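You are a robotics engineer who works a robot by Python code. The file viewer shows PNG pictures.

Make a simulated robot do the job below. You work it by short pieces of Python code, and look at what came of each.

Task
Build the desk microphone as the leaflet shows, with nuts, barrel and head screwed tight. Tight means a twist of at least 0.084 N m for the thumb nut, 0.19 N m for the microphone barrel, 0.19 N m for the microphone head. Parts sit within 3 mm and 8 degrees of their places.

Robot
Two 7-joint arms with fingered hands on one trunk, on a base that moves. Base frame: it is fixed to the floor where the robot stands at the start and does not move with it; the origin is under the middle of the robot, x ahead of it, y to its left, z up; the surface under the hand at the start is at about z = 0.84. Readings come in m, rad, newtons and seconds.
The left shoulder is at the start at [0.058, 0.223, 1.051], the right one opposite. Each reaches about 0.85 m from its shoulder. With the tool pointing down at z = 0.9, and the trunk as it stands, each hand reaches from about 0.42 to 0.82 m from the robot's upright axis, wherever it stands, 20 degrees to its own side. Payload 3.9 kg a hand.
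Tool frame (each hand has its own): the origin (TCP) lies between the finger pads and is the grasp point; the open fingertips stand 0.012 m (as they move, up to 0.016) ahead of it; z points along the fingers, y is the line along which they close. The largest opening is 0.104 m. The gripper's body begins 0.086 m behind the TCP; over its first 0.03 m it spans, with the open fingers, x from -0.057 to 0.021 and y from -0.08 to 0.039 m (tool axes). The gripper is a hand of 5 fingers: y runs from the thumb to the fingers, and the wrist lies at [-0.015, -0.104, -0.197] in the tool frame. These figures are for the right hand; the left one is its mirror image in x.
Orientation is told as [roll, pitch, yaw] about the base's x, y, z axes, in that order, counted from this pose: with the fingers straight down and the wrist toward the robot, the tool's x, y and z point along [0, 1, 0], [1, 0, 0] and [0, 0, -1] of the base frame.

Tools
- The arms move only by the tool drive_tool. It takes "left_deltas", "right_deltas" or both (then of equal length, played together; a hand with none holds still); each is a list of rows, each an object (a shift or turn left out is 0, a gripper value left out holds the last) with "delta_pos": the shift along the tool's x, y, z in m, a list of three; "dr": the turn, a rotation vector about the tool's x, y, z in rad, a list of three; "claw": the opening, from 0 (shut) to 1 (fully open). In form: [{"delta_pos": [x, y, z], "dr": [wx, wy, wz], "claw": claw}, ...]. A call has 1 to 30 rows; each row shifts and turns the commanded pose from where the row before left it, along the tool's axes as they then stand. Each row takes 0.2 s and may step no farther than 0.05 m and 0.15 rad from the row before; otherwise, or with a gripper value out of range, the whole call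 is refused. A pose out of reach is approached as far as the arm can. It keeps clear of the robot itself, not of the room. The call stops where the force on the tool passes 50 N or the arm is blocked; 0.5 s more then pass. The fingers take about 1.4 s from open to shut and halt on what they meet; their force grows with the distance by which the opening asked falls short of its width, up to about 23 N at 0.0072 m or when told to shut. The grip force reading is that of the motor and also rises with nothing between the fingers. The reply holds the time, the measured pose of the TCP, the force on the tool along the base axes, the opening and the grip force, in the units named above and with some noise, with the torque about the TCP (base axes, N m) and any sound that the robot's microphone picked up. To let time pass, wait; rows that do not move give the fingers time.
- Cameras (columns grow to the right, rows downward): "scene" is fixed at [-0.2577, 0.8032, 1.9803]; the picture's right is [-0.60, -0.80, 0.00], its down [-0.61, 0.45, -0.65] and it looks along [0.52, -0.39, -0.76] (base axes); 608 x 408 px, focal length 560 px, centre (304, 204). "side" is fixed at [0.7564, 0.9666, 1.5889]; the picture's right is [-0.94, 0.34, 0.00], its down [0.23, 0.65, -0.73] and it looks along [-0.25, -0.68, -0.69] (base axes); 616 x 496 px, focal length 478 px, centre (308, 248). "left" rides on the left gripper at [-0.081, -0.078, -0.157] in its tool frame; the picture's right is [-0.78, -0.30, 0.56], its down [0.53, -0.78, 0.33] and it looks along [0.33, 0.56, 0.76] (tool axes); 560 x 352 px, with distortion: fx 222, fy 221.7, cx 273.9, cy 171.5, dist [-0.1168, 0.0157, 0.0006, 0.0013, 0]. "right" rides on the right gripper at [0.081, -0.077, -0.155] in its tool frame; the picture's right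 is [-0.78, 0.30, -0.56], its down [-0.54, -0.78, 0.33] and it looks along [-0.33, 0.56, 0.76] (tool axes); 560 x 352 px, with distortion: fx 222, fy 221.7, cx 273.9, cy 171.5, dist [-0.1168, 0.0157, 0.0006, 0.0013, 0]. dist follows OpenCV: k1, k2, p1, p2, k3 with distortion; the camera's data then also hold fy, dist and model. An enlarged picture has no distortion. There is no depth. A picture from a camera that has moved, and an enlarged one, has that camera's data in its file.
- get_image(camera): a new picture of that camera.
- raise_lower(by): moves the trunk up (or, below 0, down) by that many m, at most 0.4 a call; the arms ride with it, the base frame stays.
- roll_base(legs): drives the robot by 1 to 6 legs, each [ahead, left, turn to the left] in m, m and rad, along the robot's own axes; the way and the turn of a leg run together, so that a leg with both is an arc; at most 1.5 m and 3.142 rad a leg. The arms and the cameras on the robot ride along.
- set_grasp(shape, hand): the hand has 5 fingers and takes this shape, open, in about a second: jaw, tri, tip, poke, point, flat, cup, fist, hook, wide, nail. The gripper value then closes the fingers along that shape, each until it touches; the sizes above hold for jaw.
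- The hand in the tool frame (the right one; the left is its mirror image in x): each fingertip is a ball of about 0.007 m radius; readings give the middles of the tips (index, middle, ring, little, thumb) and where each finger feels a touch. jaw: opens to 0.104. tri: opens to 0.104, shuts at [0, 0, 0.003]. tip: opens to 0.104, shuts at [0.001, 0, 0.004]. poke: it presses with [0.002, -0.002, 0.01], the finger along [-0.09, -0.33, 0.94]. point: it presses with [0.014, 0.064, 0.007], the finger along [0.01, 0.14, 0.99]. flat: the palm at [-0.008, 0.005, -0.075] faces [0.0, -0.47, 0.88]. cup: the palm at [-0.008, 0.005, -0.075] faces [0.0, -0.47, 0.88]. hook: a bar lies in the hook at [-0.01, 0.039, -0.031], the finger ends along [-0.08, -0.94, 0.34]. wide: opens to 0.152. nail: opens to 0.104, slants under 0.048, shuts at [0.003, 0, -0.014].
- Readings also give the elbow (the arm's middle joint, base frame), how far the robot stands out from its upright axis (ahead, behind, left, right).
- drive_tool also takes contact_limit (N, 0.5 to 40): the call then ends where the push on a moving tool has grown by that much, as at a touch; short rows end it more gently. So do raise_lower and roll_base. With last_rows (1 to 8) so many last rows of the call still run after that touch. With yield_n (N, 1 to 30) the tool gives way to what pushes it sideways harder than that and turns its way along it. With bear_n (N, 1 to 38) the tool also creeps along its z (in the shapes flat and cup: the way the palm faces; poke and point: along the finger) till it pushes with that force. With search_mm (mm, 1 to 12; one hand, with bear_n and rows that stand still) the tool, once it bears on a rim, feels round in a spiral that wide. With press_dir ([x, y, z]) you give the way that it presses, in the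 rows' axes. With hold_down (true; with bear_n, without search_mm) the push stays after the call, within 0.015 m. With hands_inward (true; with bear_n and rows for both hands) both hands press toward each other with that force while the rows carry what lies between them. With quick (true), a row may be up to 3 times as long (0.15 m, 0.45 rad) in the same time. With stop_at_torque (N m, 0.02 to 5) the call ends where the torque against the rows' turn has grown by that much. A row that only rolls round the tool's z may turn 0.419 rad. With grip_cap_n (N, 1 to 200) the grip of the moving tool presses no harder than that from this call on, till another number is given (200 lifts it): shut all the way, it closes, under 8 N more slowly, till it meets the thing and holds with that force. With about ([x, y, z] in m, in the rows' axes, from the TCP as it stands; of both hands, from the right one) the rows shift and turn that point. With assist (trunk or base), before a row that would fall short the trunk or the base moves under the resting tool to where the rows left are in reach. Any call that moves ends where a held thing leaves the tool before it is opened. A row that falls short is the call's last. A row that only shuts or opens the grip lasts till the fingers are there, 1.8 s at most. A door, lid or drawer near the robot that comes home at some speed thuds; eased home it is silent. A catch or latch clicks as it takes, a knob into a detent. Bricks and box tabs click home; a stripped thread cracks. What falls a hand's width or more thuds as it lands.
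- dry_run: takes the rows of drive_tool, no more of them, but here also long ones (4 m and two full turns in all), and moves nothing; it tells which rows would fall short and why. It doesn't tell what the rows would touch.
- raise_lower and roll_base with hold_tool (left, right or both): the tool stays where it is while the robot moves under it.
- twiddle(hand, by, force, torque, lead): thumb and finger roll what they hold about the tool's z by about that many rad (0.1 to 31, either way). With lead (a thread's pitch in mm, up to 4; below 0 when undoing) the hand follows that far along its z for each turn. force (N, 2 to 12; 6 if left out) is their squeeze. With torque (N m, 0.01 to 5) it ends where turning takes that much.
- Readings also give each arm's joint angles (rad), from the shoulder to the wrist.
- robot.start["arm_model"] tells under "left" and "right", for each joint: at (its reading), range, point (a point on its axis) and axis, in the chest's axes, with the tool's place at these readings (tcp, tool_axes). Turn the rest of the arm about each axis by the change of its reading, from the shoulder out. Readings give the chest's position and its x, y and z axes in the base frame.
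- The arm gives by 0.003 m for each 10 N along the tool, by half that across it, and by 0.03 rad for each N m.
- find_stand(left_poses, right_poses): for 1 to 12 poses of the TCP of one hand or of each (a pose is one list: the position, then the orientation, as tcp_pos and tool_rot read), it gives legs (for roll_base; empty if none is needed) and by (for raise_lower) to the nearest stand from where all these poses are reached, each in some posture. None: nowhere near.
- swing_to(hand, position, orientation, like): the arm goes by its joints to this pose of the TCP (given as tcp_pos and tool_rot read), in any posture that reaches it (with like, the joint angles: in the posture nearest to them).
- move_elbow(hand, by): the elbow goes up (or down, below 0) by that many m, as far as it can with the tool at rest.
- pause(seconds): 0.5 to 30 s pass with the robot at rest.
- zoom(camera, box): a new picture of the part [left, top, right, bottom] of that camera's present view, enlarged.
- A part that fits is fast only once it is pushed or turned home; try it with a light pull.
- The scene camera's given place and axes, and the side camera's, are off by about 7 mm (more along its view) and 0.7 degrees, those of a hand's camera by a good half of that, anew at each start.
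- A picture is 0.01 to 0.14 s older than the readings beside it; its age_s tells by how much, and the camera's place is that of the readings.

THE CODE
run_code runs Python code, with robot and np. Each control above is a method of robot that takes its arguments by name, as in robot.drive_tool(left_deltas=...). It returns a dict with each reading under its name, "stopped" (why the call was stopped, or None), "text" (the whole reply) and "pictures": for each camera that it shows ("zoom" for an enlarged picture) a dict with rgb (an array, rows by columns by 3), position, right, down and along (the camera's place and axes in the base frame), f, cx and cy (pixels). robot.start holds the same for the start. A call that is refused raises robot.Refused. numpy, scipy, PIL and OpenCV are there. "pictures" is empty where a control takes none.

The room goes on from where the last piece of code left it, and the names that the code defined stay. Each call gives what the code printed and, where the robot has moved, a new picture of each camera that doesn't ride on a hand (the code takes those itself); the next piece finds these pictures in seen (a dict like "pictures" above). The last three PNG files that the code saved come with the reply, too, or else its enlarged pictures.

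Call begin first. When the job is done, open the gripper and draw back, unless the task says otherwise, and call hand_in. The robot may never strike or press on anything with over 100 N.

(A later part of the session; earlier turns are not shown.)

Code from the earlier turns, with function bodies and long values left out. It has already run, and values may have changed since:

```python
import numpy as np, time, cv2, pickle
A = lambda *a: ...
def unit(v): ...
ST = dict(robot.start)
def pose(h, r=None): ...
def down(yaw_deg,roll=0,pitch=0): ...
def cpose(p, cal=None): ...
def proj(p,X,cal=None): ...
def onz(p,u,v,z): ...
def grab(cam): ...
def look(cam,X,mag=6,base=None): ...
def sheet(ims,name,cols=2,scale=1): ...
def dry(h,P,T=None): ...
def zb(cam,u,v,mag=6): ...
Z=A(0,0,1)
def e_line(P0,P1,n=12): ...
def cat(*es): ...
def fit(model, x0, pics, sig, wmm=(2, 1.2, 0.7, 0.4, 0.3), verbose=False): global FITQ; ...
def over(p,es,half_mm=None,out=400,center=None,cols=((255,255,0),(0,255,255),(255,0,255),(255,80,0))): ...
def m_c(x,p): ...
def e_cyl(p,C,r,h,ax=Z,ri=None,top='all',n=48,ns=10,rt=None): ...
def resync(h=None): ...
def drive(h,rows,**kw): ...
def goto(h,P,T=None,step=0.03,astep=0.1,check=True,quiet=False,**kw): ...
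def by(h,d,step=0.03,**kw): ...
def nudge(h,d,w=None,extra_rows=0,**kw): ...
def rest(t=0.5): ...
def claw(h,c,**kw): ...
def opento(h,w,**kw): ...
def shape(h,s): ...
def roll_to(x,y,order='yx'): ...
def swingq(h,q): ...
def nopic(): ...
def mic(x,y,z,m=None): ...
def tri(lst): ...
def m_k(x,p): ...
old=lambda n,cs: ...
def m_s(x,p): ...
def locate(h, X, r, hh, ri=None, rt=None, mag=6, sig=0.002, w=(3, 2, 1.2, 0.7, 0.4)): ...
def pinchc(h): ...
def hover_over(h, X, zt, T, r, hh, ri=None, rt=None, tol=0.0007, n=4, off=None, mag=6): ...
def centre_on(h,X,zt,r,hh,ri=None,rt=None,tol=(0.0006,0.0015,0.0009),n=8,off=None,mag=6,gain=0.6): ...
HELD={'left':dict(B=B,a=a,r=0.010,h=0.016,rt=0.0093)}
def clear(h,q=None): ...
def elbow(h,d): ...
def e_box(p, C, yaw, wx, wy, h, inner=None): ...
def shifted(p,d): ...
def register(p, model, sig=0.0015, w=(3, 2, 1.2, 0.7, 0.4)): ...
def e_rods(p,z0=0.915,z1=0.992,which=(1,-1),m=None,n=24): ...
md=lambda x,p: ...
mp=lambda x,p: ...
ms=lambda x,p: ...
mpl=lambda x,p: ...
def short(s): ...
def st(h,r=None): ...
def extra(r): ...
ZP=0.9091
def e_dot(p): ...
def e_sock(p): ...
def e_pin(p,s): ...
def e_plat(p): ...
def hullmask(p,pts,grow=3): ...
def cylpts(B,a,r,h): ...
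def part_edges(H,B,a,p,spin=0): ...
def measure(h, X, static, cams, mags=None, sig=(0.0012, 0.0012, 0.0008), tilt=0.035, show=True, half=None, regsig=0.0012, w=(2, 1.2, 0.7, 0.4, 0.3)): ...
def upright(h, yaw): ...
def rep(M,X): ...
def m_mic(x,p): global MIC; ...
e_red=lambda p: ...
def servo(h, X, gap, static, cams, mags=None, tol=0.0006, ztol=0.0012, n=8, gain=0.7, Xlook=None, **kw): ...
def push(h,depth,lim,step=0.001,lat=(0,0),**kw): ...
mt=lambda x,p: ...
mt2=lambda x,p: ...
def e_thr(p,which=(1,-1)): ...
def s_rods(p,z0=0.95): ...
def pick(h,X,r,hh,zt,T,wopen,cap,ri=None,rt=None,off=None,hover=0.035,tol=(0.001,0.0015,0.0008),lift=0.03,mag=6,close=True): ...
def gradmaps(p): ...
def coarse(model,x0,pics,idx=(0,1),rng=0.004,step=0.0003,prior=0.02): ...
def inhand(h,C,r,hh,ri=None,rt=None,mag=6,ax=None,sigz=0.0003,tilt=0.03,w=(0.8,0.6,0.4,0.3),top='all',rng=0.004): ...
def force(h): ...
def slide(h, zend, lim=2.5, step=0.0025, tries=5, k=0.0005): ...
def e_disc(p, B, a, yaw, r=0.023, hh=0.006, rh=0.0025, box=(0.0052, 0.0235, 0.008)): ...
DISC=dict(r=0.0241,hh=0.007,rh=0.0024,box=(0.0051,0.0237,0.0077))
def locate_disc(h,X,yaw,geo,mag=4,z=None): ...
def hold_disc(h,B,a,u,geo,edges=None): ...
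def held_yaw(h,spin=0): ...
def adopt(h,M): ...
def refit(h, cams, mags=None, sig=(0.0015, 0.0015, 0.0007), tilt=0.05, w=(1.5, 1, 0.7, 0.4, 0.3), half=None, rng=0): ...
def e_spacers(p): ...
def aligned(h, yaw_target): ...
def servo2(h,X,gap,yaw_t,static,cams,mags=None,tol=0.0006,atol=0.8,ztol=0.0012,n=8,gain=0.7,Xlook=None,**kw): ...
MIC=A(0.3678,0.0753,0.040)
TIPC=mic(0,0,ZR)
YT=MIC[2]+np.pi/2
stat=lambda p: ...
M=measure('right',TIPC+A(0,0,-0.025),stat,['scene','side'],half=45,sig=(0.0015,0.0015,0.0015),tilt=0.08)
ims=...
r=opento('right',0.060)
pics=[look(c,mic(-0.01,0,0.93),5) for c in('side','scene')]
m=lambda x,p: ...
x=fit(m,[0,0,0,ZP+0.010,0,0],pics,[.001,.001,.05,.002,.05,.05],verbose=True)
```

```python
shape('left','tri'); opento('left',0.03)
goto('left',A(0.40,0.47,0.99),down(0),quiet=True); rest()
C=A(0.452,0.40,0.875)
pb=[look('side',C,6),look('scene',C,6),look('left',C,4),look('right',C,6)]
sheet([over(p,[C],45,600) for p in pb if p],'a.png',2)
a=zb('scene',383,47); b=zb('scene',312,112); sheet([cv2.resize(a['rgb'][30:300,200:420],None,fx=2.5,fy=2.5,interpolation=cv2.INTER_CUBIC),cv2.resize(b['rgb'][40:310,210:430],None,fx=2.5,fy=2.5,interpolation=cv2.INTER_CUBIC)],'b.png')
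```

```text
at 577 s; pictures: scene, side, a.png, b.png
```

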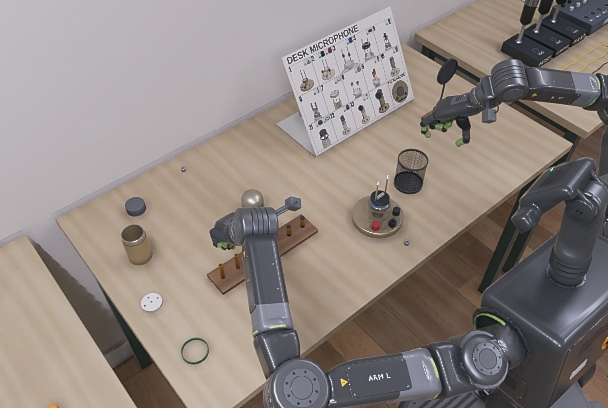

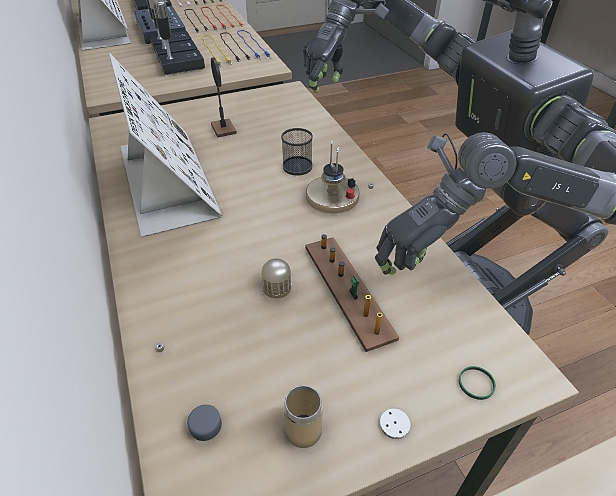

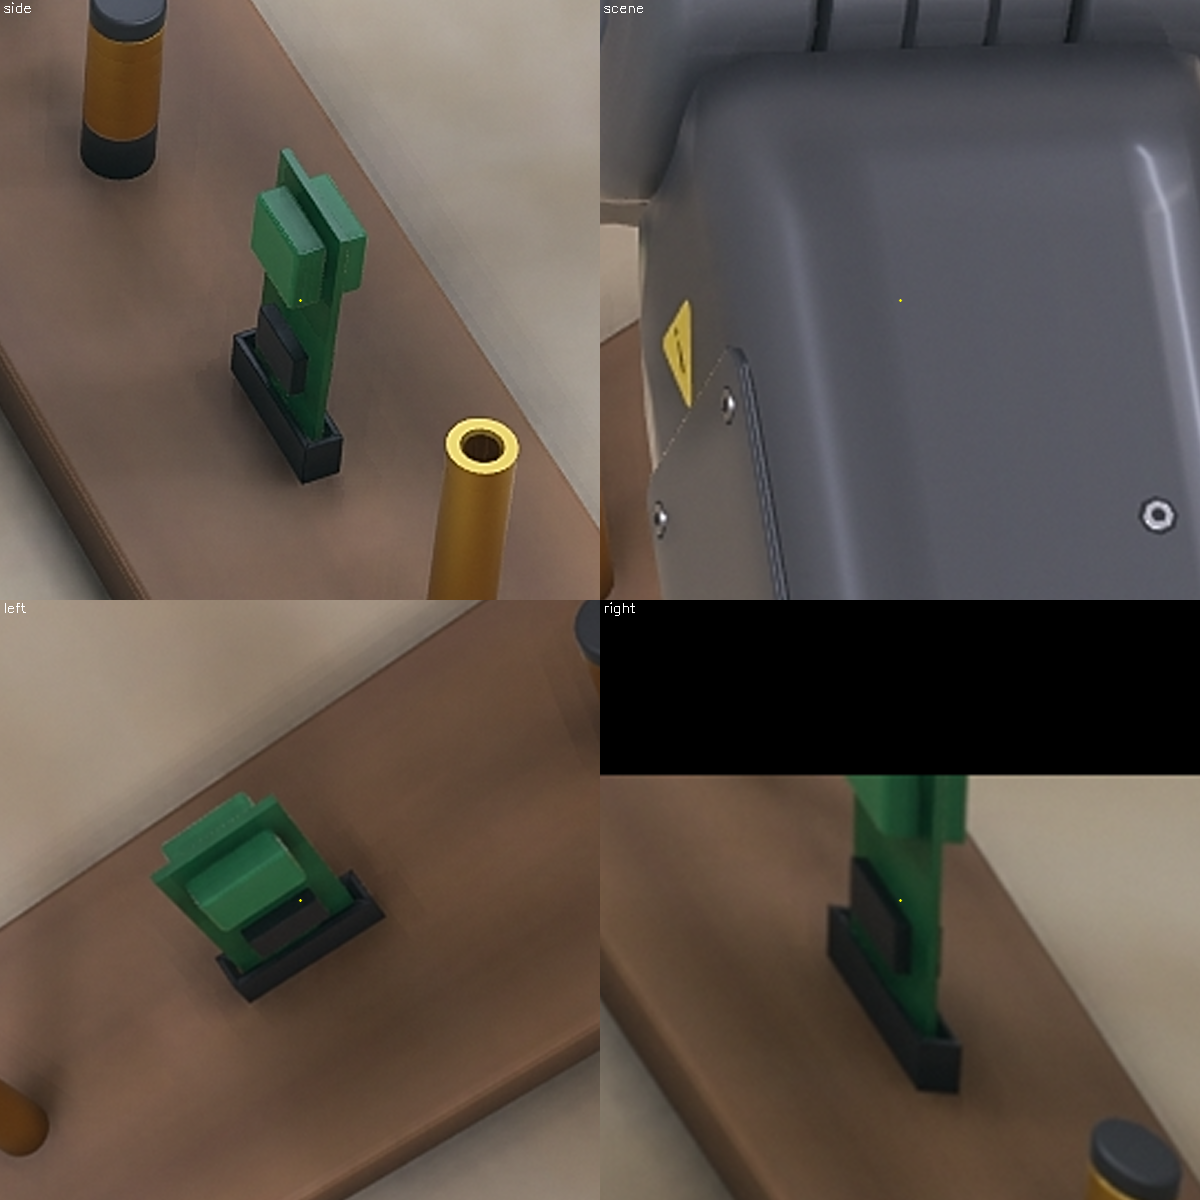

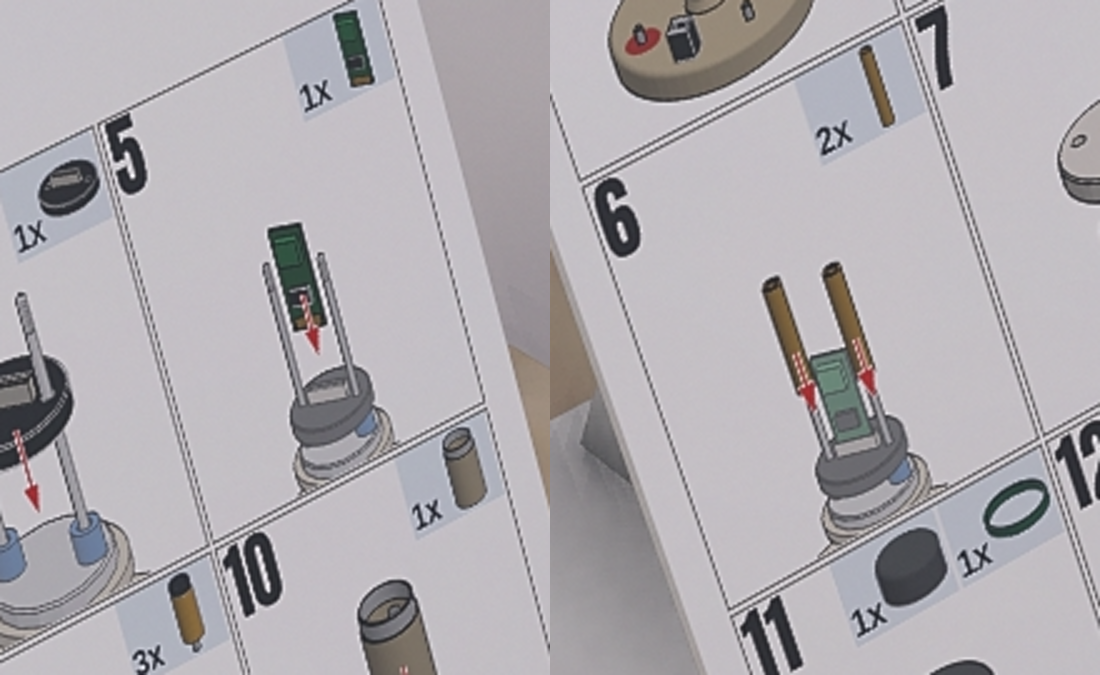

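```python
lib = r'''
def uncrop(p,X,half_mm,out,u,v):
    c=proj(p,X); o,R=cpose(p); s=p['f']/((X-o)@R)[2]/1000; k=out/(2*half_mm*s)
    return (p,c[0]+(u-out/2)/k,c[1]+(v-out/2)/k)
def box_edges(p,C,R,size,n=8):
    # C: middle; R: axes as columns; edges of the faces turned to the camera, with the face ids
    o,_=cpose(p); v=R.T@(o-C); hs=np.array(size)/2; sg=np.where(v>0,1,-1); es=[]
    for k in range(3):
        i,j=[a for a in range(3) if a!=k]
        for si,sj in[(1,1),(1,-1),(-1,1)]:
            a=np.zeros(3); a[i]=si*sg[i]*hs[i]; a[j]=sj*sg[j]*hs[j]; b=a.copy(); a[k]=-hs[k]; b[k]=hs[k]
            es.append(e_line(C+R@a,C+R@b,n))
    return cat(*es)
def e_pcb(p,B,a,yaw,t=0.0016,w=0.020,hh=0.048,bt=0.010,bw=0.014,bh=0.012,bz=0.040,r=None,vis=None):
    # yaw: direction of the board's width
    u=unit(np.cross(np.cross(a,A(np.cos(yaw),np.sin(yaw),0)),a)); R=np.c_[np.cross(u,a),u,a]; o,_=cpose(p); s=1 if (o-B)@R[:,0]>0 else -1; sy=1 if (o-B)@u>0 else -1
    c=lambda x,y,z: B+R@A(s*x,sy*y,z); z0=0.008 if vis is None else vis
    es=[e_line(c(t/2,w/2,z0),c(t/2,w/2,hh),16),e_line(c(-t/2,w/2,z0),c(-t/2,w/2,hh),16),e_line(c(t/2,-w/2,z0),c(t/2,-w/2,bz-bh/2-0.004),10),
        e_line(c(-t/2,w/2,hh),c(-t/2,-w/2,hh),8),e_line(c(t/2,w/2,hh),c(t/2,-w/2,hh),8),e_line(c(-t/2,-w/2,hh),c(t/2,-w/2,hh),3),
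        e_line(c(bt/2,bw/2,bz-bh/2),c(bt/2,bw/2,bz+bh/2),6),e_line(c(bt/2,-bw/2,bz-bh/2),c(bt/2,-bw/2,bz+bh/2),6),e_line(c(bt/2,bw/2,bz+bh/2),c(bt/2,-bw/2,bz+bh/2),6),e_line(c(bt/2,bw/2,bz-bh/2),c(bt/2,-bw/2,bz-bh/2),6),
        e_line(c(-bt/2,bw/2,bz-bh/2),c(-bt/2,bw/2,bz+bh/2),6),e_line(c(-bt/2,bw/2,bz+bh/2),c(-bt/2,-bw/2,bz+bh/2),6)]
    if z0<=0.001: es+=[e_line(c(t/2,w/2,0),c(t/2,-w/2,0),14)]
    return cat(*es)
'''
open('lib11.py','w').write(lib); exec(lib)
U=lambda i,u,v: uncrop(pb[i],C,45,600,u%600,v%600)
t1,e=tri([U(0,286,150),U(2,273,797)]); print(t1,e)
t2,e=tri([U(0,337,240),U(2,155,877)]); print(t2,e)
s1,e=tri([U(0,232,372),U(2,354,873),U(3,960,1091)]); print('slot',s1,e)
s2,e=tri([U(0,340,472),U(2,250,1001),U(3,828,950)]); print('slot',s2,e)
c=(t1+t2)/2; yaw=np.arctan2(*(t2-t1)[1::-1]); print(c,np.degrees(yaw),np.linalg.norm(t1-t2))
m=lambda x,p: e_pcb(p,A(x[0],x[1],0.849),unit(A(x[3],x[4],1)),x[2],*x[5:12],vis=0.012)
pp=[pb[0],pb[2],pb[3]]
x=fit(m,[c[0],c[1],yaw,0,0,0.0016,0.020,c[2]-0.849,0.010,0.014,0.012,c[2]-0.849-0.009],pp,[.002,.002,.05,.04,.04,.0003,.001,.002,.001,.001,.001,.002],verbose=True)
sheet([over(p,m(x,p),35,500,center=C) for p in pp],'a.png',3)
```

```text
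[0.454  0.3943 0.903 ] [0.2 0.2]
[0.4538 0.4133 0.9025] [0.3 0.3]
slot [0.4592 0.3923 0.8533] [0.8 2.1 1.4]
slot [0.4511 0.4162 0.853 ] [0.1 0.6 0.5]
[0.4539 0.4038 0.9028] 90.6668500544578 0.01897217468214866
fit [ 0.4541  0.4041  1.6336 -0.0085  0.0009  0.0003  0.0199  0.0526  0.0109  0.0142  0.0126  0.044 ] support [0.65, 0.91, 0.19]
at 577 s; pictures: a.png
```

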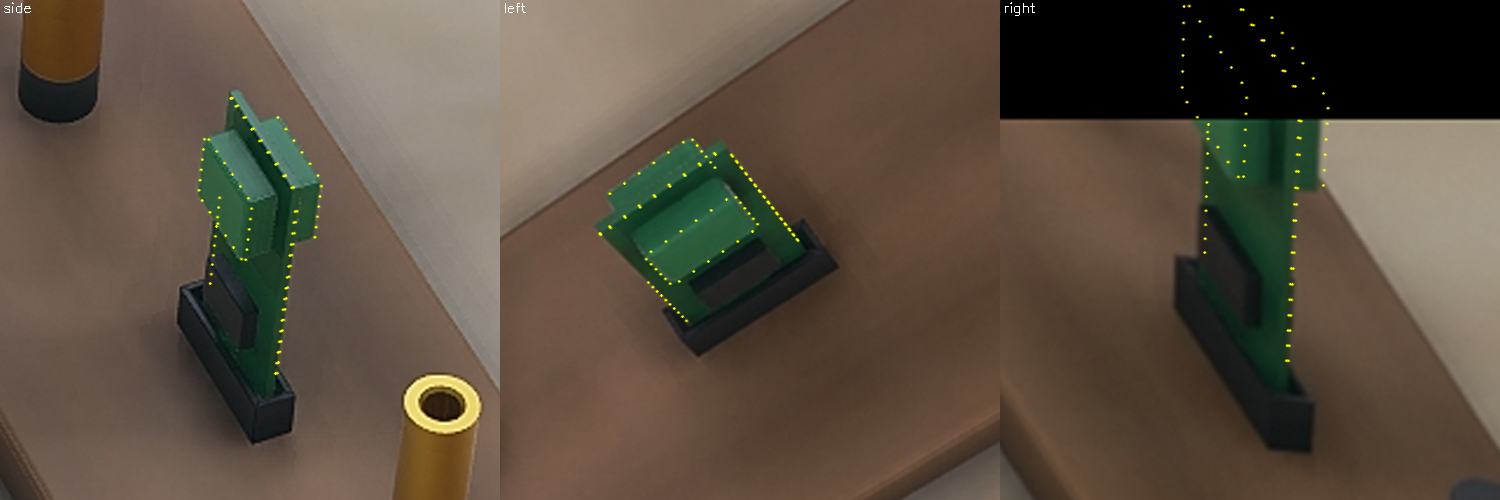

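```python
PCB=dict(t=0.0016,w=0.0198,hh=0.050,bt=0.0100,bw=0.014,bh=0.0122,bz=0.0405,r=0.0102)
ZK=0.853
goto('left',A(0.30,0.62,1.05),down(20),quiet=True); rest()
ims=[]; RACK={}
for n,X,r_,h_,ri in [('tube2',A(0.448,0.502,ZK),0.005,0.055,0.0025),('tube1',A(0.451,0.455,ZK),0.005,0.055,0.0025),('coil3',A(0.456,0.345,ZK),0.006,0.03,None),('coil2',A(0.459,0.297,ZK),0.006,0.03,None),('coil1',A(0.461,0.249,ZK),0.006,0.03,None)]:
    pp=[look(c,X+A(0,0,0.02)) for c in('side','scene')]
    m=lambda x,p: e_cyl(p,A(x[0],x[1],x[2]),x[3],x[4],ri=ri)
    x=coarse(m,[X[0],X[1],ZK,r_,h_],pp,rng=0.01,step=0.0005); x=fit(m,x,pp,[.002,.002,.002,.001,.003],(3,2,1.2,0.7,0.4),verbose=True); RACK[n]=x
    ims+=[over(p,m(x,p),32,240) for p in pp]
pp=[look(c,C) for c in('side','scene')]
m=lambda x,p: e_pcb(p,A(x[0],x[1],ZK),unit(A(x[3],x[4],1)),x[2],**PCB,vis=0.009)
x=fit(m,[0.454,0.404,np.radians(92),0,0],pp,[.001,.001,.05,.03,.03],(1,0.7,0.4,0.3),verbose=True); XP=x; print(np.degrees(x[2:]))
ims+=[over(p,m(x,p),32,240) for p in pp]
sheet(ims,'a.png',6)
```

```text
fit [0.4519 0.5054 0.8553 0.005  0.0537] support [0.8, 0.02]
fit [0.4532 0.4599 0.8543 0.005  0.0537] support [0.8, 0.13]
fit [0.4571 0.3441 0.8529 0.0059 0.0312] support [0.8, 0.75]
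fit [0.4589 0.2991 0.853  0.0059 0.0312] support [0.79, 0.71]
fit [0.4606 0.2542 0.853  0.0059 0.0312] support [0.79, 0.71]
fit [ 0.4547  0.404   1.6191 -0.0243 -0.0026] support [0.59, 0.46]
[92.7689 -1.3952 -0.1471]
at 580 s; pictures: scene, side, a.png
```

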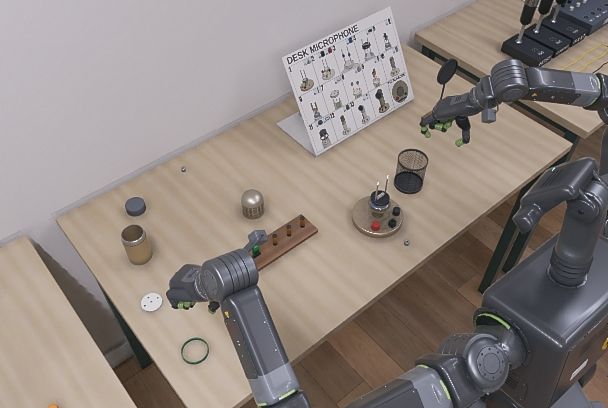

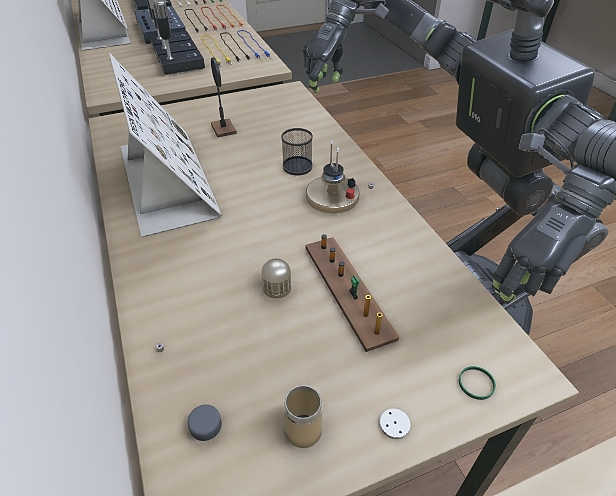

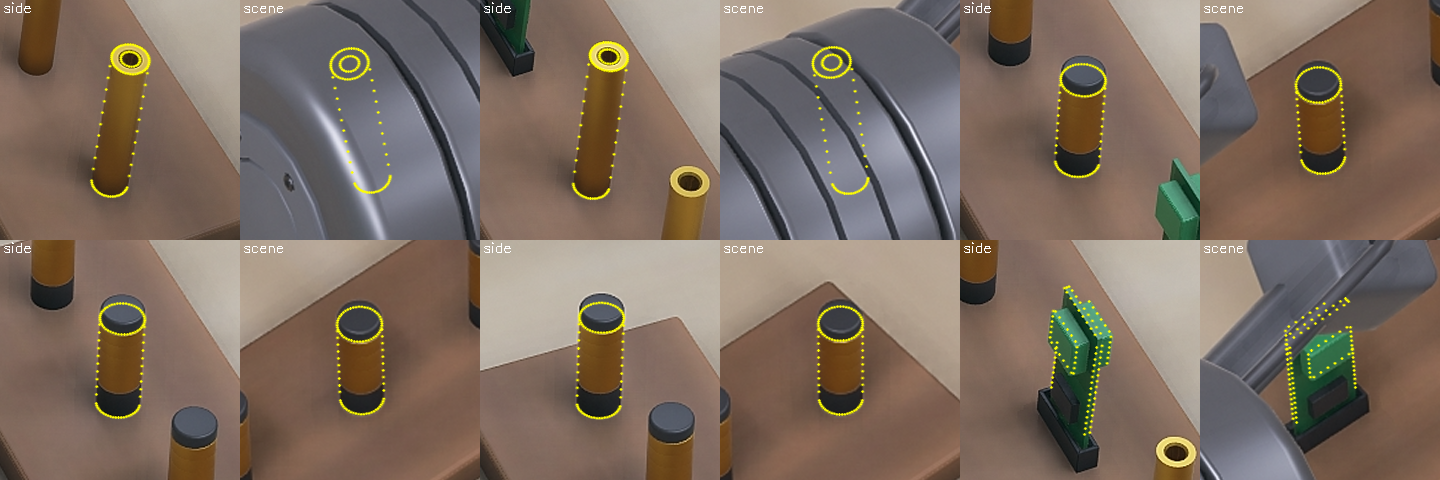

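```python
def locate_pcb(h,X,yaw,a=Z,mag=5):
    p=look(h,X+A(0,0,0.03),mag)
    m=lambda x,p: e_pcb(p,A(x[0],x[1],X[2]),a,x[2],**PCB,vis=0.009)
    x=coarse(m,[X[0],X[1],yaw],[p],rng=0.003,step=0.0003); x=fit(m,x,[p],[.002,.002,.04],(0.7,0.5,0.3))
    return A(x[0],x[1],X[2]),x[2],over(p,m(x,p),32,400),FITQ[0]
T1=down(2.2); ap=unit(A(-0.02,0,1)); X=A(0.4547,0.404,ZK); G=X+ap*0.0405; OFFP=A(0,-0.0005,0.0037)
opento('left',0.028)
goto('left',G+A(0,0,0.07)-T1@OFFP,T1,quiet=True)
goto('left',G+A(0,0,0.02)-T1@OFFP,T1,step=0.015,quiet=True); rest()
Xr,yw,im,q=locate_pcb('left',X,np.radians(92.2),ap); print(Xr,np.degrees(yw),q,clear('left'))
goto('left',Xr+ap*0.0405-T1@OFFP,T1,step=0.004,contact_limit=3)
for k in range(6):
    rest(); Xr,yw,im2,q=locate_pcb('left',Xr,yw,ap); P,T=pose('left'); e=T.T@(Xr+ap*0.0405-P)-OFFP; print((e*1000).round(1),np.degrees(yw).round(1),q)
    if abs(e[0])<0.0008 and abs(e[1])<0.001 and abs(e[2])<0.0015: break
    nudge('left',T@e*0.6)
sheet([im,im2,over(look('side',P),[P],45,400)],'a.png',3)
```

```text
[0.4534 0.4031 0.853 ] 92.08245543744573 0.41 rack 163mm
l p=[0.4532 0.4033 0.8978] rpy=[ 0.1 -0.2  2.2] F=[0.3 0.2 0.3] T=[0.01, 0.02, -0.02] w=0.0283 g=0.0 
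[ 0.8 -0.5  0.6] 92.8 0.38
at 589 s; pictures: scene, side, a.png
```

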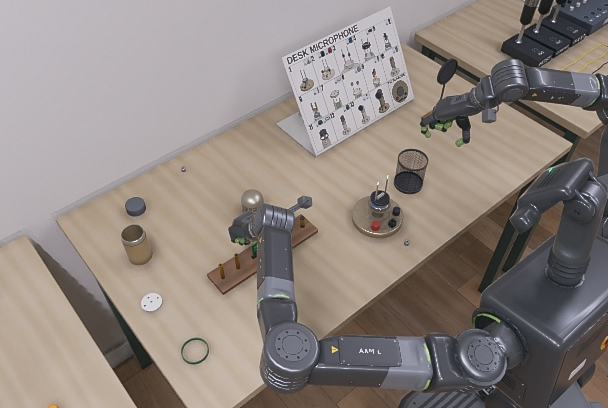

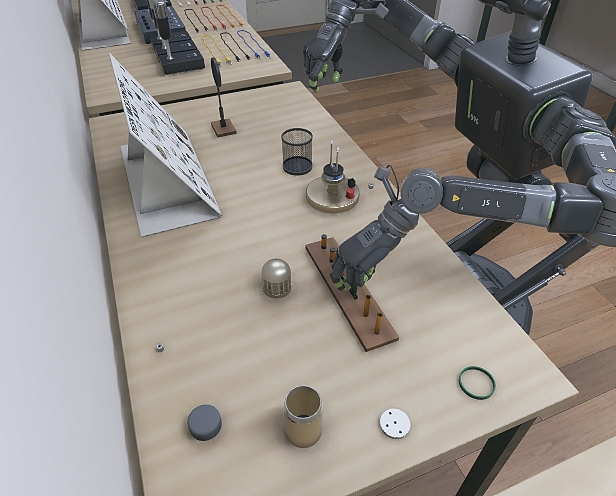

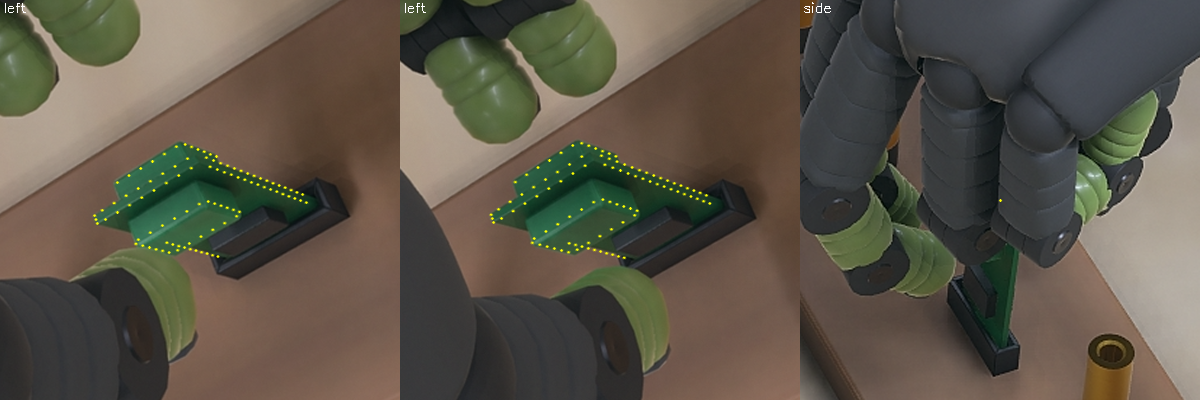

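```python
P,T=pose('left'); C0=T.T@(Xr-P)
claw('left',0,grip_cap_n=7); rest(); print(st('left'),ST['left_touch'],ST['left_fingertips'])
push('left',-0.02,4,step=0.002)
hold_disc('left',C0,T.T@ap,T.T@A(np.cos(yw),np.sin(yw),0),dict(PCB,vis=0.0),e_pcb)
ims=refit('left',['left','side','right'],{'left':4},half=36,tilt=0.08,w=(2,1.2,0.7,0.4,0.3))
sheet(ims,'a.png',3)
```

```text
l p=[0.4533 0.4032 0.8977] rpy=[ 0.1 -0.2  2.2] F=[ 0.4 -0.2  0.1] T=[-0.01, 0.0, -0.01] w=0.0078 g=5.3 [[-0.0049, 0.0063, 0.0041], [0.0091, 0.0057, 0.0042], None, None, [0.0008, -0.0057, 0.0033]] [[-0.0092, 0.0093, 0.0047], [0.0093, 0.0107, 0.0041], [0.023, -0.0064, -0.0615], [0.0363, -0.0078, -0.0682], [-0.0005, -0.0125, 0.0031]]
l p=[0.4533 0.4037 0.9184] rpy=[ 0.1 -0.2  2.2] F=[ 0.  -0.4  0. ] T=[0.0, 0.03, -0.03] w=0.008 g=4.7 | None 
 refit: B [ 2.03 -0.6  44.69] tilt in tool [-3.9 -0.3] in room [-0.3 -3.9] spin 7.3 shift [1.5 0.6 0.2] q [0.18, 0.41]
at 594 s; pictures: scene, side, a.png
```

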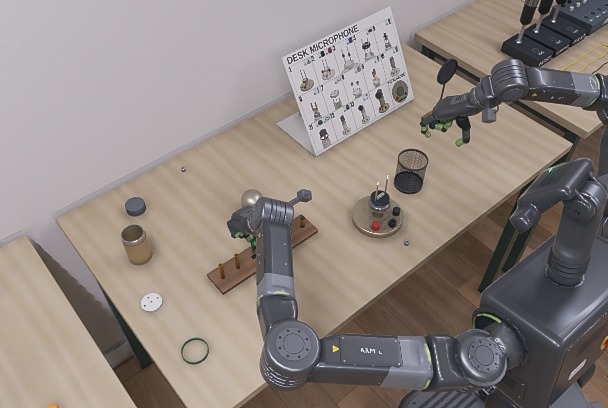

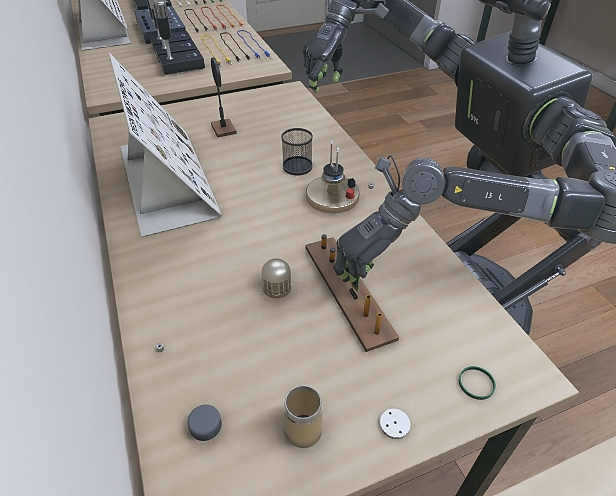

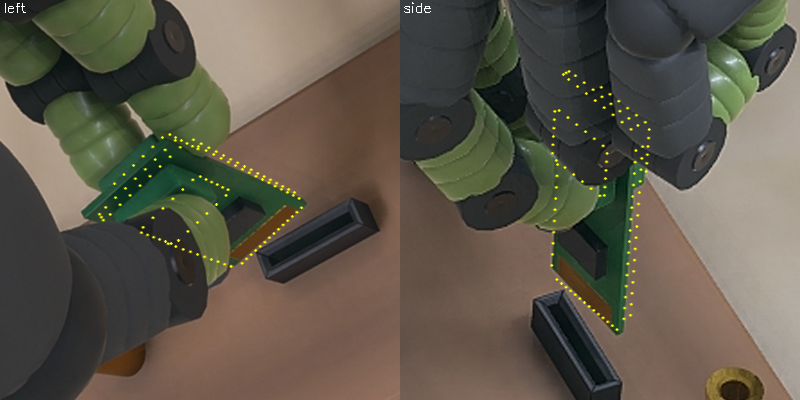

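```python
by('left',A(0,0,0.10),0.02,quiet=True); goto('left',A(0.37,0.20,1.06),down(-5),quiet=True)
shape('right','tip'); opento('right',0.02)
for P,T in [(A(0.27,-0.10,0.93),down(55)),(A(0.27,-0.12,0.95),down(45)),(A(0.28,-0.12,0.97),down(45,0,-15)),(A(0.29,-0.12,1.0),down(45,15,-15))]:
    print(P,dry('right',P,T)['text'].split('\n')[0][:120])
goto('right',A(0.28,-0.12,1.05),down(45),quiet=True); goto('right',A(0.27,-0.12,0.95),down(45)); print(clear('right'))
goto('left',A(0.368,0.075,1.055),down(-5),step=0.02); rest()
P,T=pose('left'); C=P-A(0,0,0.025)
pb=[look('left',C,4),look('right',C,4),look('side',C,6)]
sheet([over(p,[C],35,560) for p in pb],'a.png',3)
```

```text
[ 0.27 -0.1   0.93] every row is in reach
[ 0.27 -0.12  0.95] every row is in reach
[ 0.28 -0.12  0.97] every row is in reach
[ 0.29 -0.12  1.  ] every row is in reach
r p=[ 0.2698 -0.1198  0.9492] rpy=[-0.1  0.1 44.7] F=[-0.5  0.8  0.1] T=[-0.01, 0.01, -0.02] w=0.0206 g=0.1 
cup 224mm
l p=[0.3659 0.0749 1.0553] rpy=[-0.1  0.1 -4.9] F=[-0.6 -0.7 -0.1] T=[0.0, -0.01, 0.03] w=0.0081 g=7.1
at 609 s; pictures: scene, side, a.png
```

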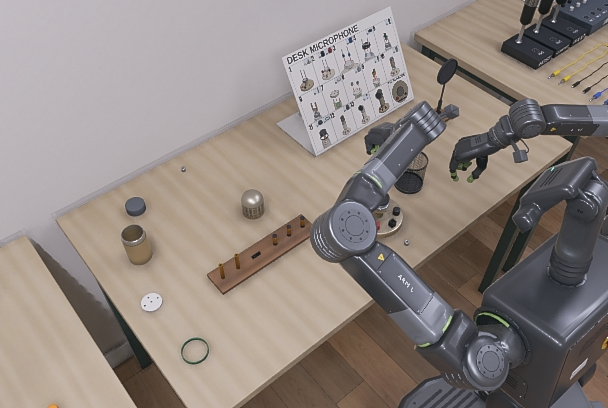

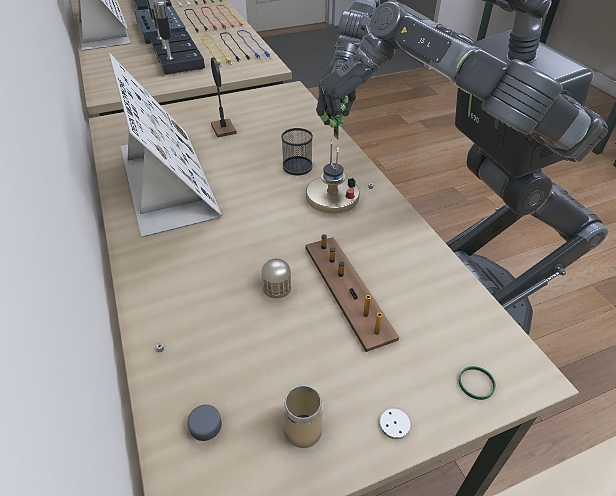

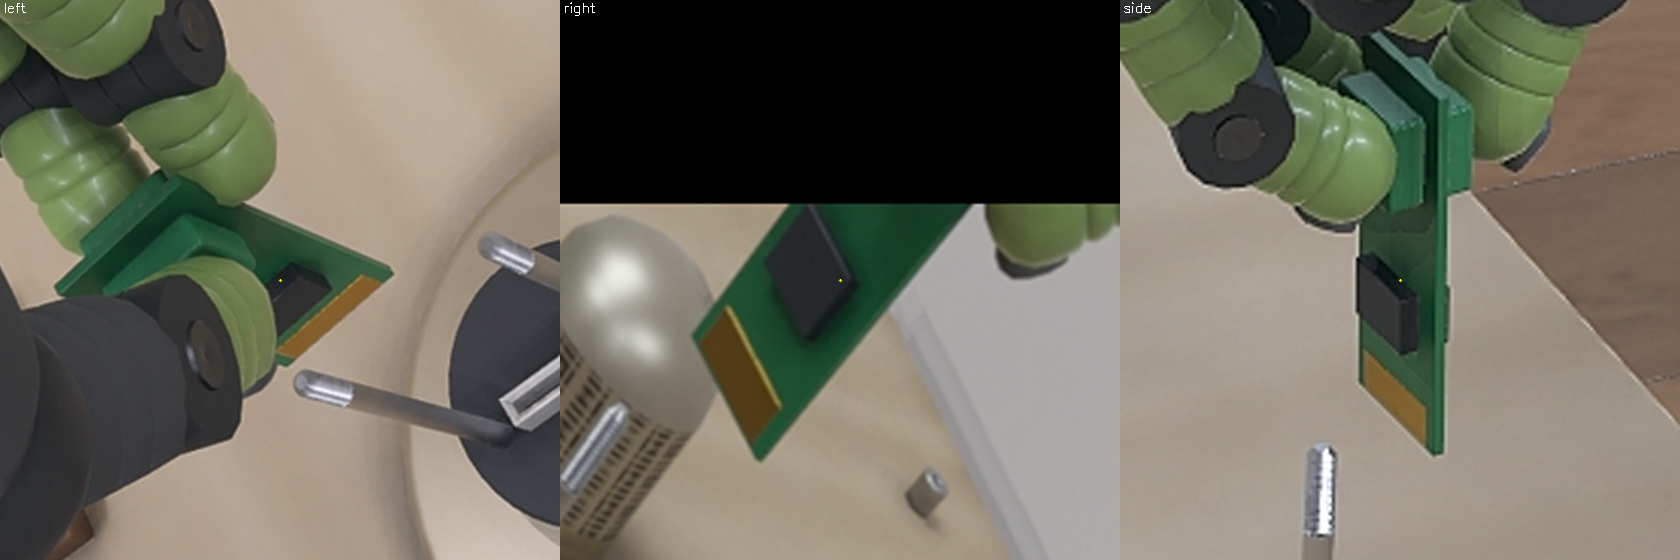

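```python
U=lambda i,u,v: uncrop(pb[i],C,35,560,u%560,v)
b1,e=tri([U(0,391,271),U(1,762,459),U(2,1361,381)]); print(b1,e)
b2,e=tri([U(0,283,364),U(1,694,335),U(2,1438,454)]); print(b2,e)
t2,e=tri([U(0,57,291),U(2,1442,99)]); print(t2,e)
t1,e=tri([U(0,175,177),U(2,1368,32)]); print(t1,e)
Bw=(b1+b2)/2; aw=unit((t1+t2)/2-Bw); uw=unit(b2-b1+t2-t1); print(np.linalg.norm((t1+t2)/2-Bw),np.degrees(aw[:2]),np.degrees(np.arctan2(uw[1],uw[0])))
lib = r'''
def e_pcb2(p,B,a,yaw,t=0.0016,w=0.0198,hh=0.050,gw=0.016,gh=0.0055,cw=0.012,c0=0.013,c1=0.022,ct=0.0052,r=None,top=0.033):
    u=unit(np.cross(np.cross(a,A(np.cos(yaw),np.sin(yaw),0)),a)); R=np.c_[np.cross(u,a),u,a]; o,_=cpose(p); s=1 if (o-B)@R[:,0]>0 else -1; sy=1 if (o-B)@u>0 else -1
    c=lambda x,y,z: B+R@A(s*x,sy*y,z)
    es=[e_line(c(-t/2,w/2,0),c(-t/2,w/2,hh),24),e_line(c(t/2,-w/2,0),c(t/2,-w/2,top),16),e_line(c(t/2,w/2,0),c(t/2,-w/2,0),20),
        e_line(c(t/2,gw/2,gh),c(t/2,-gw/2,gh),12),e_line(c(t/2,gw/2,0),c(t/2,gw/2,gh),5),e_line(c(t/2,-gw/2,0),c(t/2,-gw/2,gh),5),
        e_line(c(-t/2,w/2,hh),c(-t/2,-w/2,hh),8),
        e_line(c(ct/2,cw/2,c0),c(ct/2,-cw/2,c0),8),e_line(c(ct/2,-cw/2,c0),c(ct/2,-cw/2,c1),6),e_line(c(t/2,cw/2,c1),c(t/2,-cw/2,c1),8),e_line(c(t/2,cw/2,c0),c(t/2,cw/2,c1),6)]
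    return cat(*es)
'''
open('lib11.py','a').write(lib); exec(lib)
def m(x,p):
    sh={'left':x[13:16],'right':x[16:19]}.get(p['cam'],0)
    return e_pcb2(p,x[:3]+sh,unit(A(x[3],x[4],1)),x[5],0.0016,0.0198,x[6],*x[7:13])
x=fit(m,np.r_[Bw,aw[:2],np.arctan2(uw[1],uw[0]),0.05,0.016,0.0055,0.012,0.013,0.022,0.0052,np.zeros(6)],pb,[.001]*3+[.03]*3+[.001]*7+[.001]*6,(1.5,1,0.7,0.4,0.3),verbose=True); print(np.degrees(x[3:6]))
sheet([over(p,m(x,p),35,500,center=C) for p in pb],'a.png',3)
```

```text
[0.3668 0.0675 1.0119] [0.3 0.2 0.5]
[0.3644 0.0872 1.0118] [0.2 0.5 0.5]
[0.3663 0.0872 1.0615] [0.5 0.5]
[0.3687 0.0682 1.0613] [0.1 0.1]
0.04957530002792932 [2.2121 0.419 ] 97.02774330829419
fit [ 0.366   0.0771  1.0123  0.0328  0.0099  1.6756  0.0494  0.0162  0.006   0.0117  0.0128  0.0203  0.0066 -0.0004  0.0003 -0.0004 -0.      0.001  -0.0011] support [0.59, 0.75, 0.8]
[ 1.8781  0.5675 96.0056]
at 609 s; pictures: a.png
```

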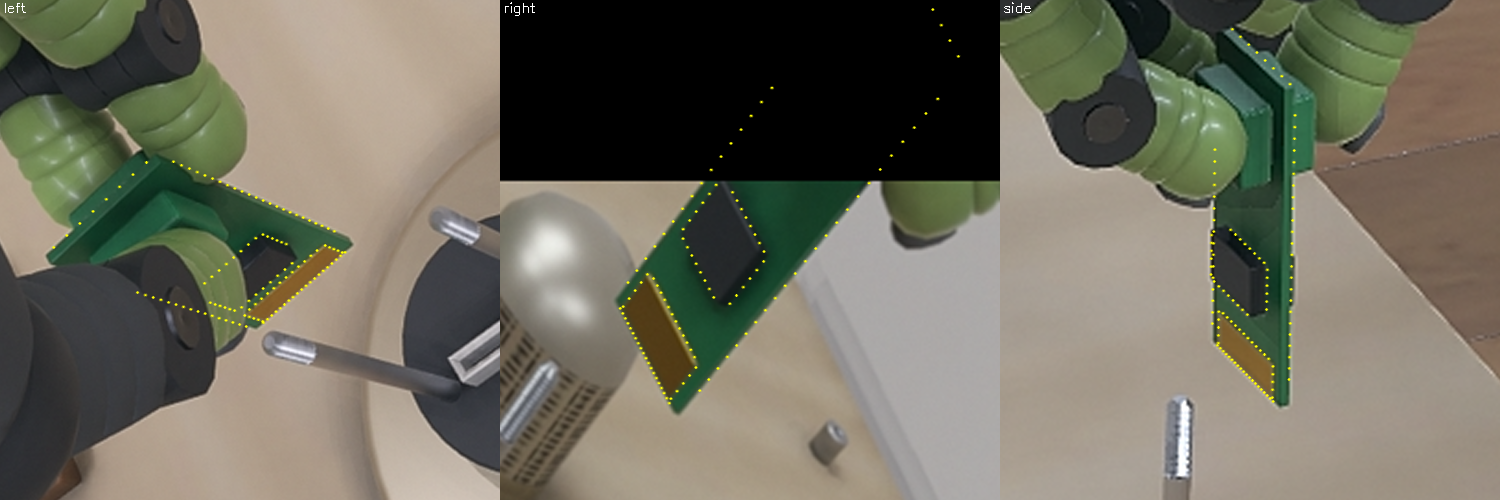

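```python
PCB2=dict(t=0.0016,w=0.0198,hh=0.0495,gw=0.0162,gh=0.006,cw=0.0117,c0=0.0128,c1=0.0205,ct=0.0062,r=0.0102)
P,T=pose('left'); Bw=x[:3]+x[13:16]; aw=unit(A(x[3],x[4],1)); yw=x[5]+0.005
hold_disc('left',T.T@(Bw-P),T.T@aw,T.T@A(np.cos(yw),np.sin(yw),0),PCB2,e_pcb2); print(HELD['left']['B'],HELD['left']['a'],HELD['left']['u'])
HC=A(0.4547,0.404,ZK); YR=np.radians(92.2)
pp=[look(c,HC) for c in('side','scene')]
mh=lambda x,p: e_box(p,A(x[0],x[1],ZK),x[2],x[3],x[4],x[5])
xh=fit(mh,[0.4547,0.404,0.038,0.006,0.024,0.008],pp,[.001,.001,.03,.001,.001,.001],verbose=True); ims=[over(p,mh(xh,p),20,400) for p in pp]
HT=A(xh[0],xh[1],ZK+xh[5]); Tw=aligned('left',YR); B=HELD['left']['B']
goto('left',A(0.40,0.25,1.05),Tw,quiet=True); goto('left',HT+A(0,0,0.08)-Tw@B,Tw,quiet=True); goto('left',HT+A(0,0,0.006)-Tw@B,Tw,step=0.012); rest()
sth=lambda p: mh(xh,p)
M=measure('left',HT,sth,['left','side'],{'left':4},half=30,w=(1.5,1,0.7,0.4,0.3)); rep(M,HT); print(np.degrees(held_yaw('left',M['spin'])-YR))
sheet(ims+M['ims'],'a.png',4)
```

```text
[ 0.0025 -0.0005  0.0434] [ 0.0117  0.0308 -0.9995] [ 0.9809 -0.1946 -0.0008]
fit [0.4547 0.4041 0.0398 0.0064 0.0247 0.0079] support [1.0, 0.98]
l p=[0.4543 0.4015 0.9113] rpy=[ 0.5 -1.7 -8.9] F=[-0.1  0.2 -0.2] T=[-0.02, 0.0, 0.02] w=0.0066 g=6.7 
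 off mm [ 0.9  -1.24  6.35] tilt [0.8 0.4] q [0.47, 0.6] regq [0.69, 0.52] reg [[-0.8, 0.0, -0.5], [0.1, -0.0, 0.0]]
-0.3714464746882013
at 616 s; pictures: scene, side, a.png
```

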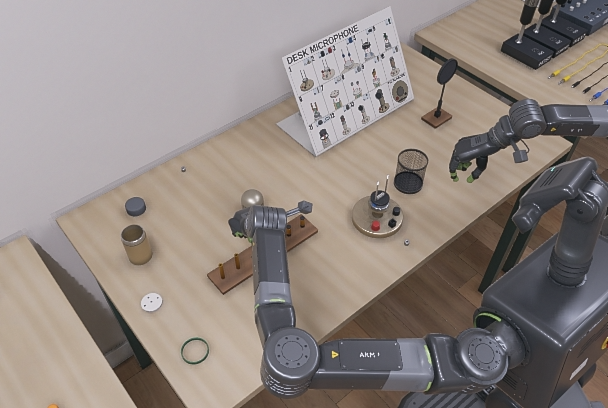

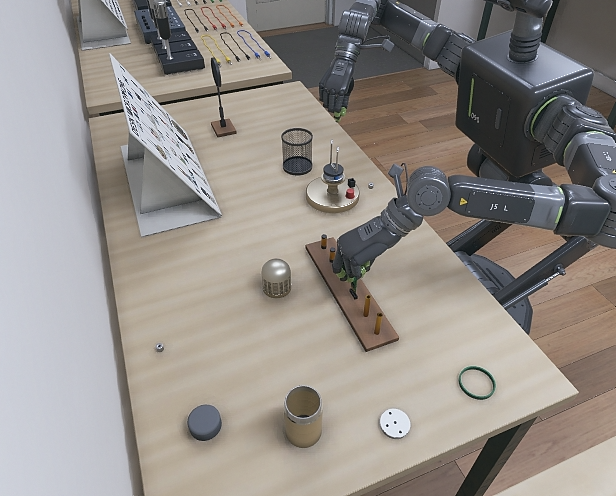

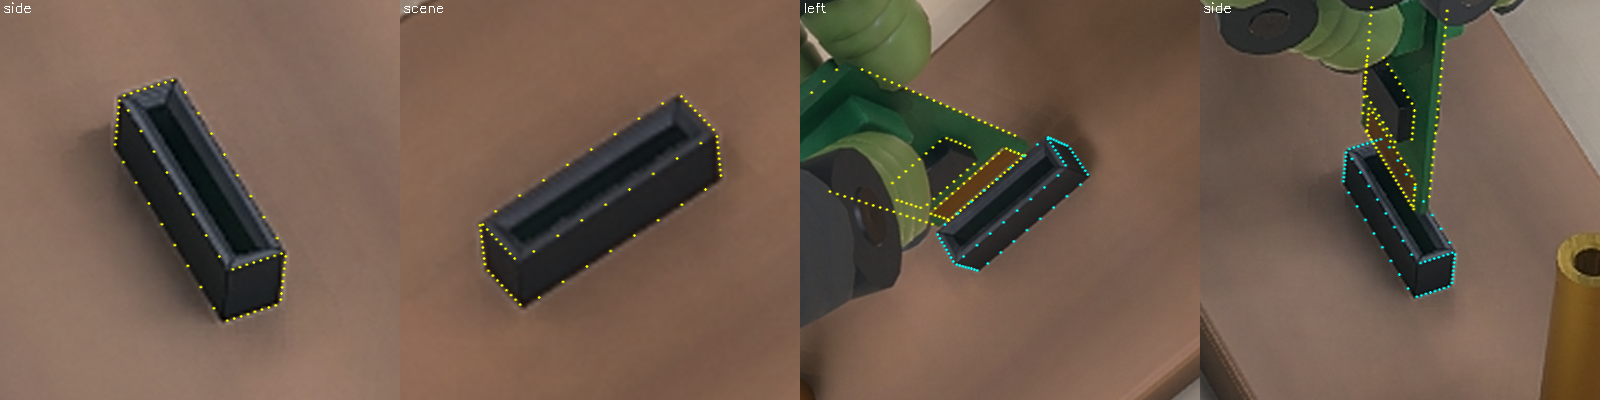

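```python
adopt('left',M)
M=servo2('left',HT,0.001,YR,sth,['left','side'],{'left':4},half=30,w=(1.5,1,0.7,0.4,0.3),tol=0.0007,atol=1.5)
push('left',0.011,2.5)
M=measure('left',HT,sth,['left','side'],{'left':4},half=30,w=(1.5,1,0.7,0.4,0.3)); rep(M,HT)
sheet(M['ims'],'a.png',4)
```

```text
servo [[0.6, -1.1, 5.3, np.float64(-0.4)], [0.4, 0.8, -1.4, np.float64(-1.0)], [0.3, -2.7, 0.7, np.float64(1.4)], [0.4, 3.0, -1.2, np.float64(1.0)], [-0.9, -3.4, 1.4, np.float64(-1.6)], [1.8, 3.5, 0.4, np.float64(1.3)], [-1.8, -2.6, -1.6, np.float64(-0.7)], [2.3, 0.7, 1.9, np.float64(1.7)]]
 off mm [2.34 0.67 2.86] tilt [ 1.1 -0.8] q [0.11, 0.33] regq [0.61, 0.47] reg [[-1.3, 0.6, -0.4], [0.1, -0.0, 0.0]]
l p=[0.4538 0.4044 0.8961] rpy=[ 0.7 -1.7 -9.1] F=[0.1 0.2 0.2] T=[-0.02, -0.01, 0.04] w=0.0 g=7.4 | stopped in row 11 (left hand): the held thing left the tool 
 off mm [  1.04   2.19 -10.78] tilt [-1. -1.] q [0.21, 0.35] regq [0.31, 0.0] reg [[-0.4, 0.1, -0.2], [0.0, 0.0, 0.0]]
at 628 s; pictures: scene, side, a.png
```

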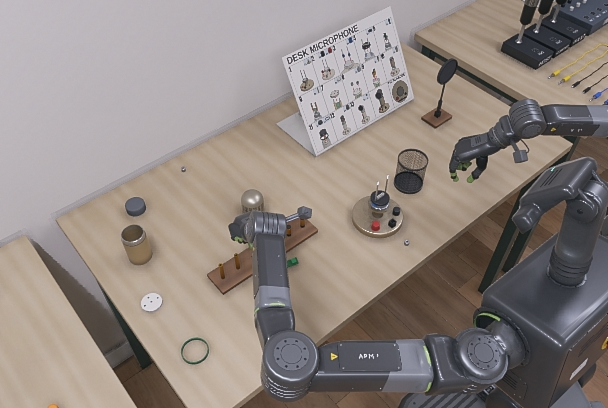

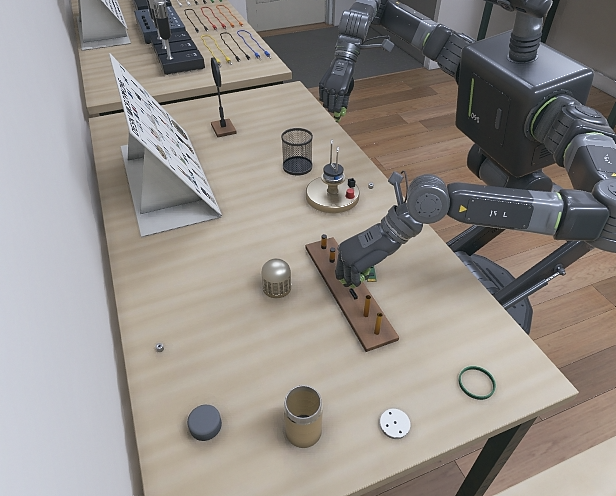

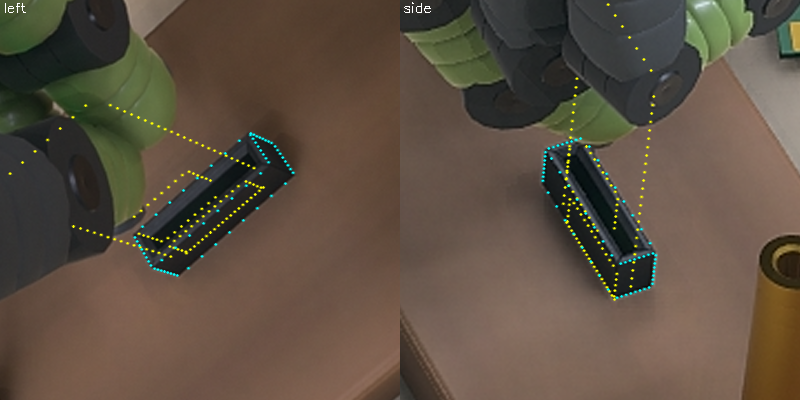

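```python
by('left',A(0,0,0.07),0.015,quiet=True); opento('left',0.03); shape('left','tip'); opento('left',0.03)
goto('left',A(0.36,0.46,1.0),down(0),quiet=True); rest()
ps=grab('scene'); C=onz(ps,291,262,0.846); print(C)
pb=[look('side',C,6),look('scene',C,6),look('left',C,4),look('right',C,6)]
sheet([over(p,[C],45,560) for p in pb if p],'a.png',3)
```

```text
[0.3911 0.3432 0.846 ]
at 636 s; pictures: scene, side, a.png
```

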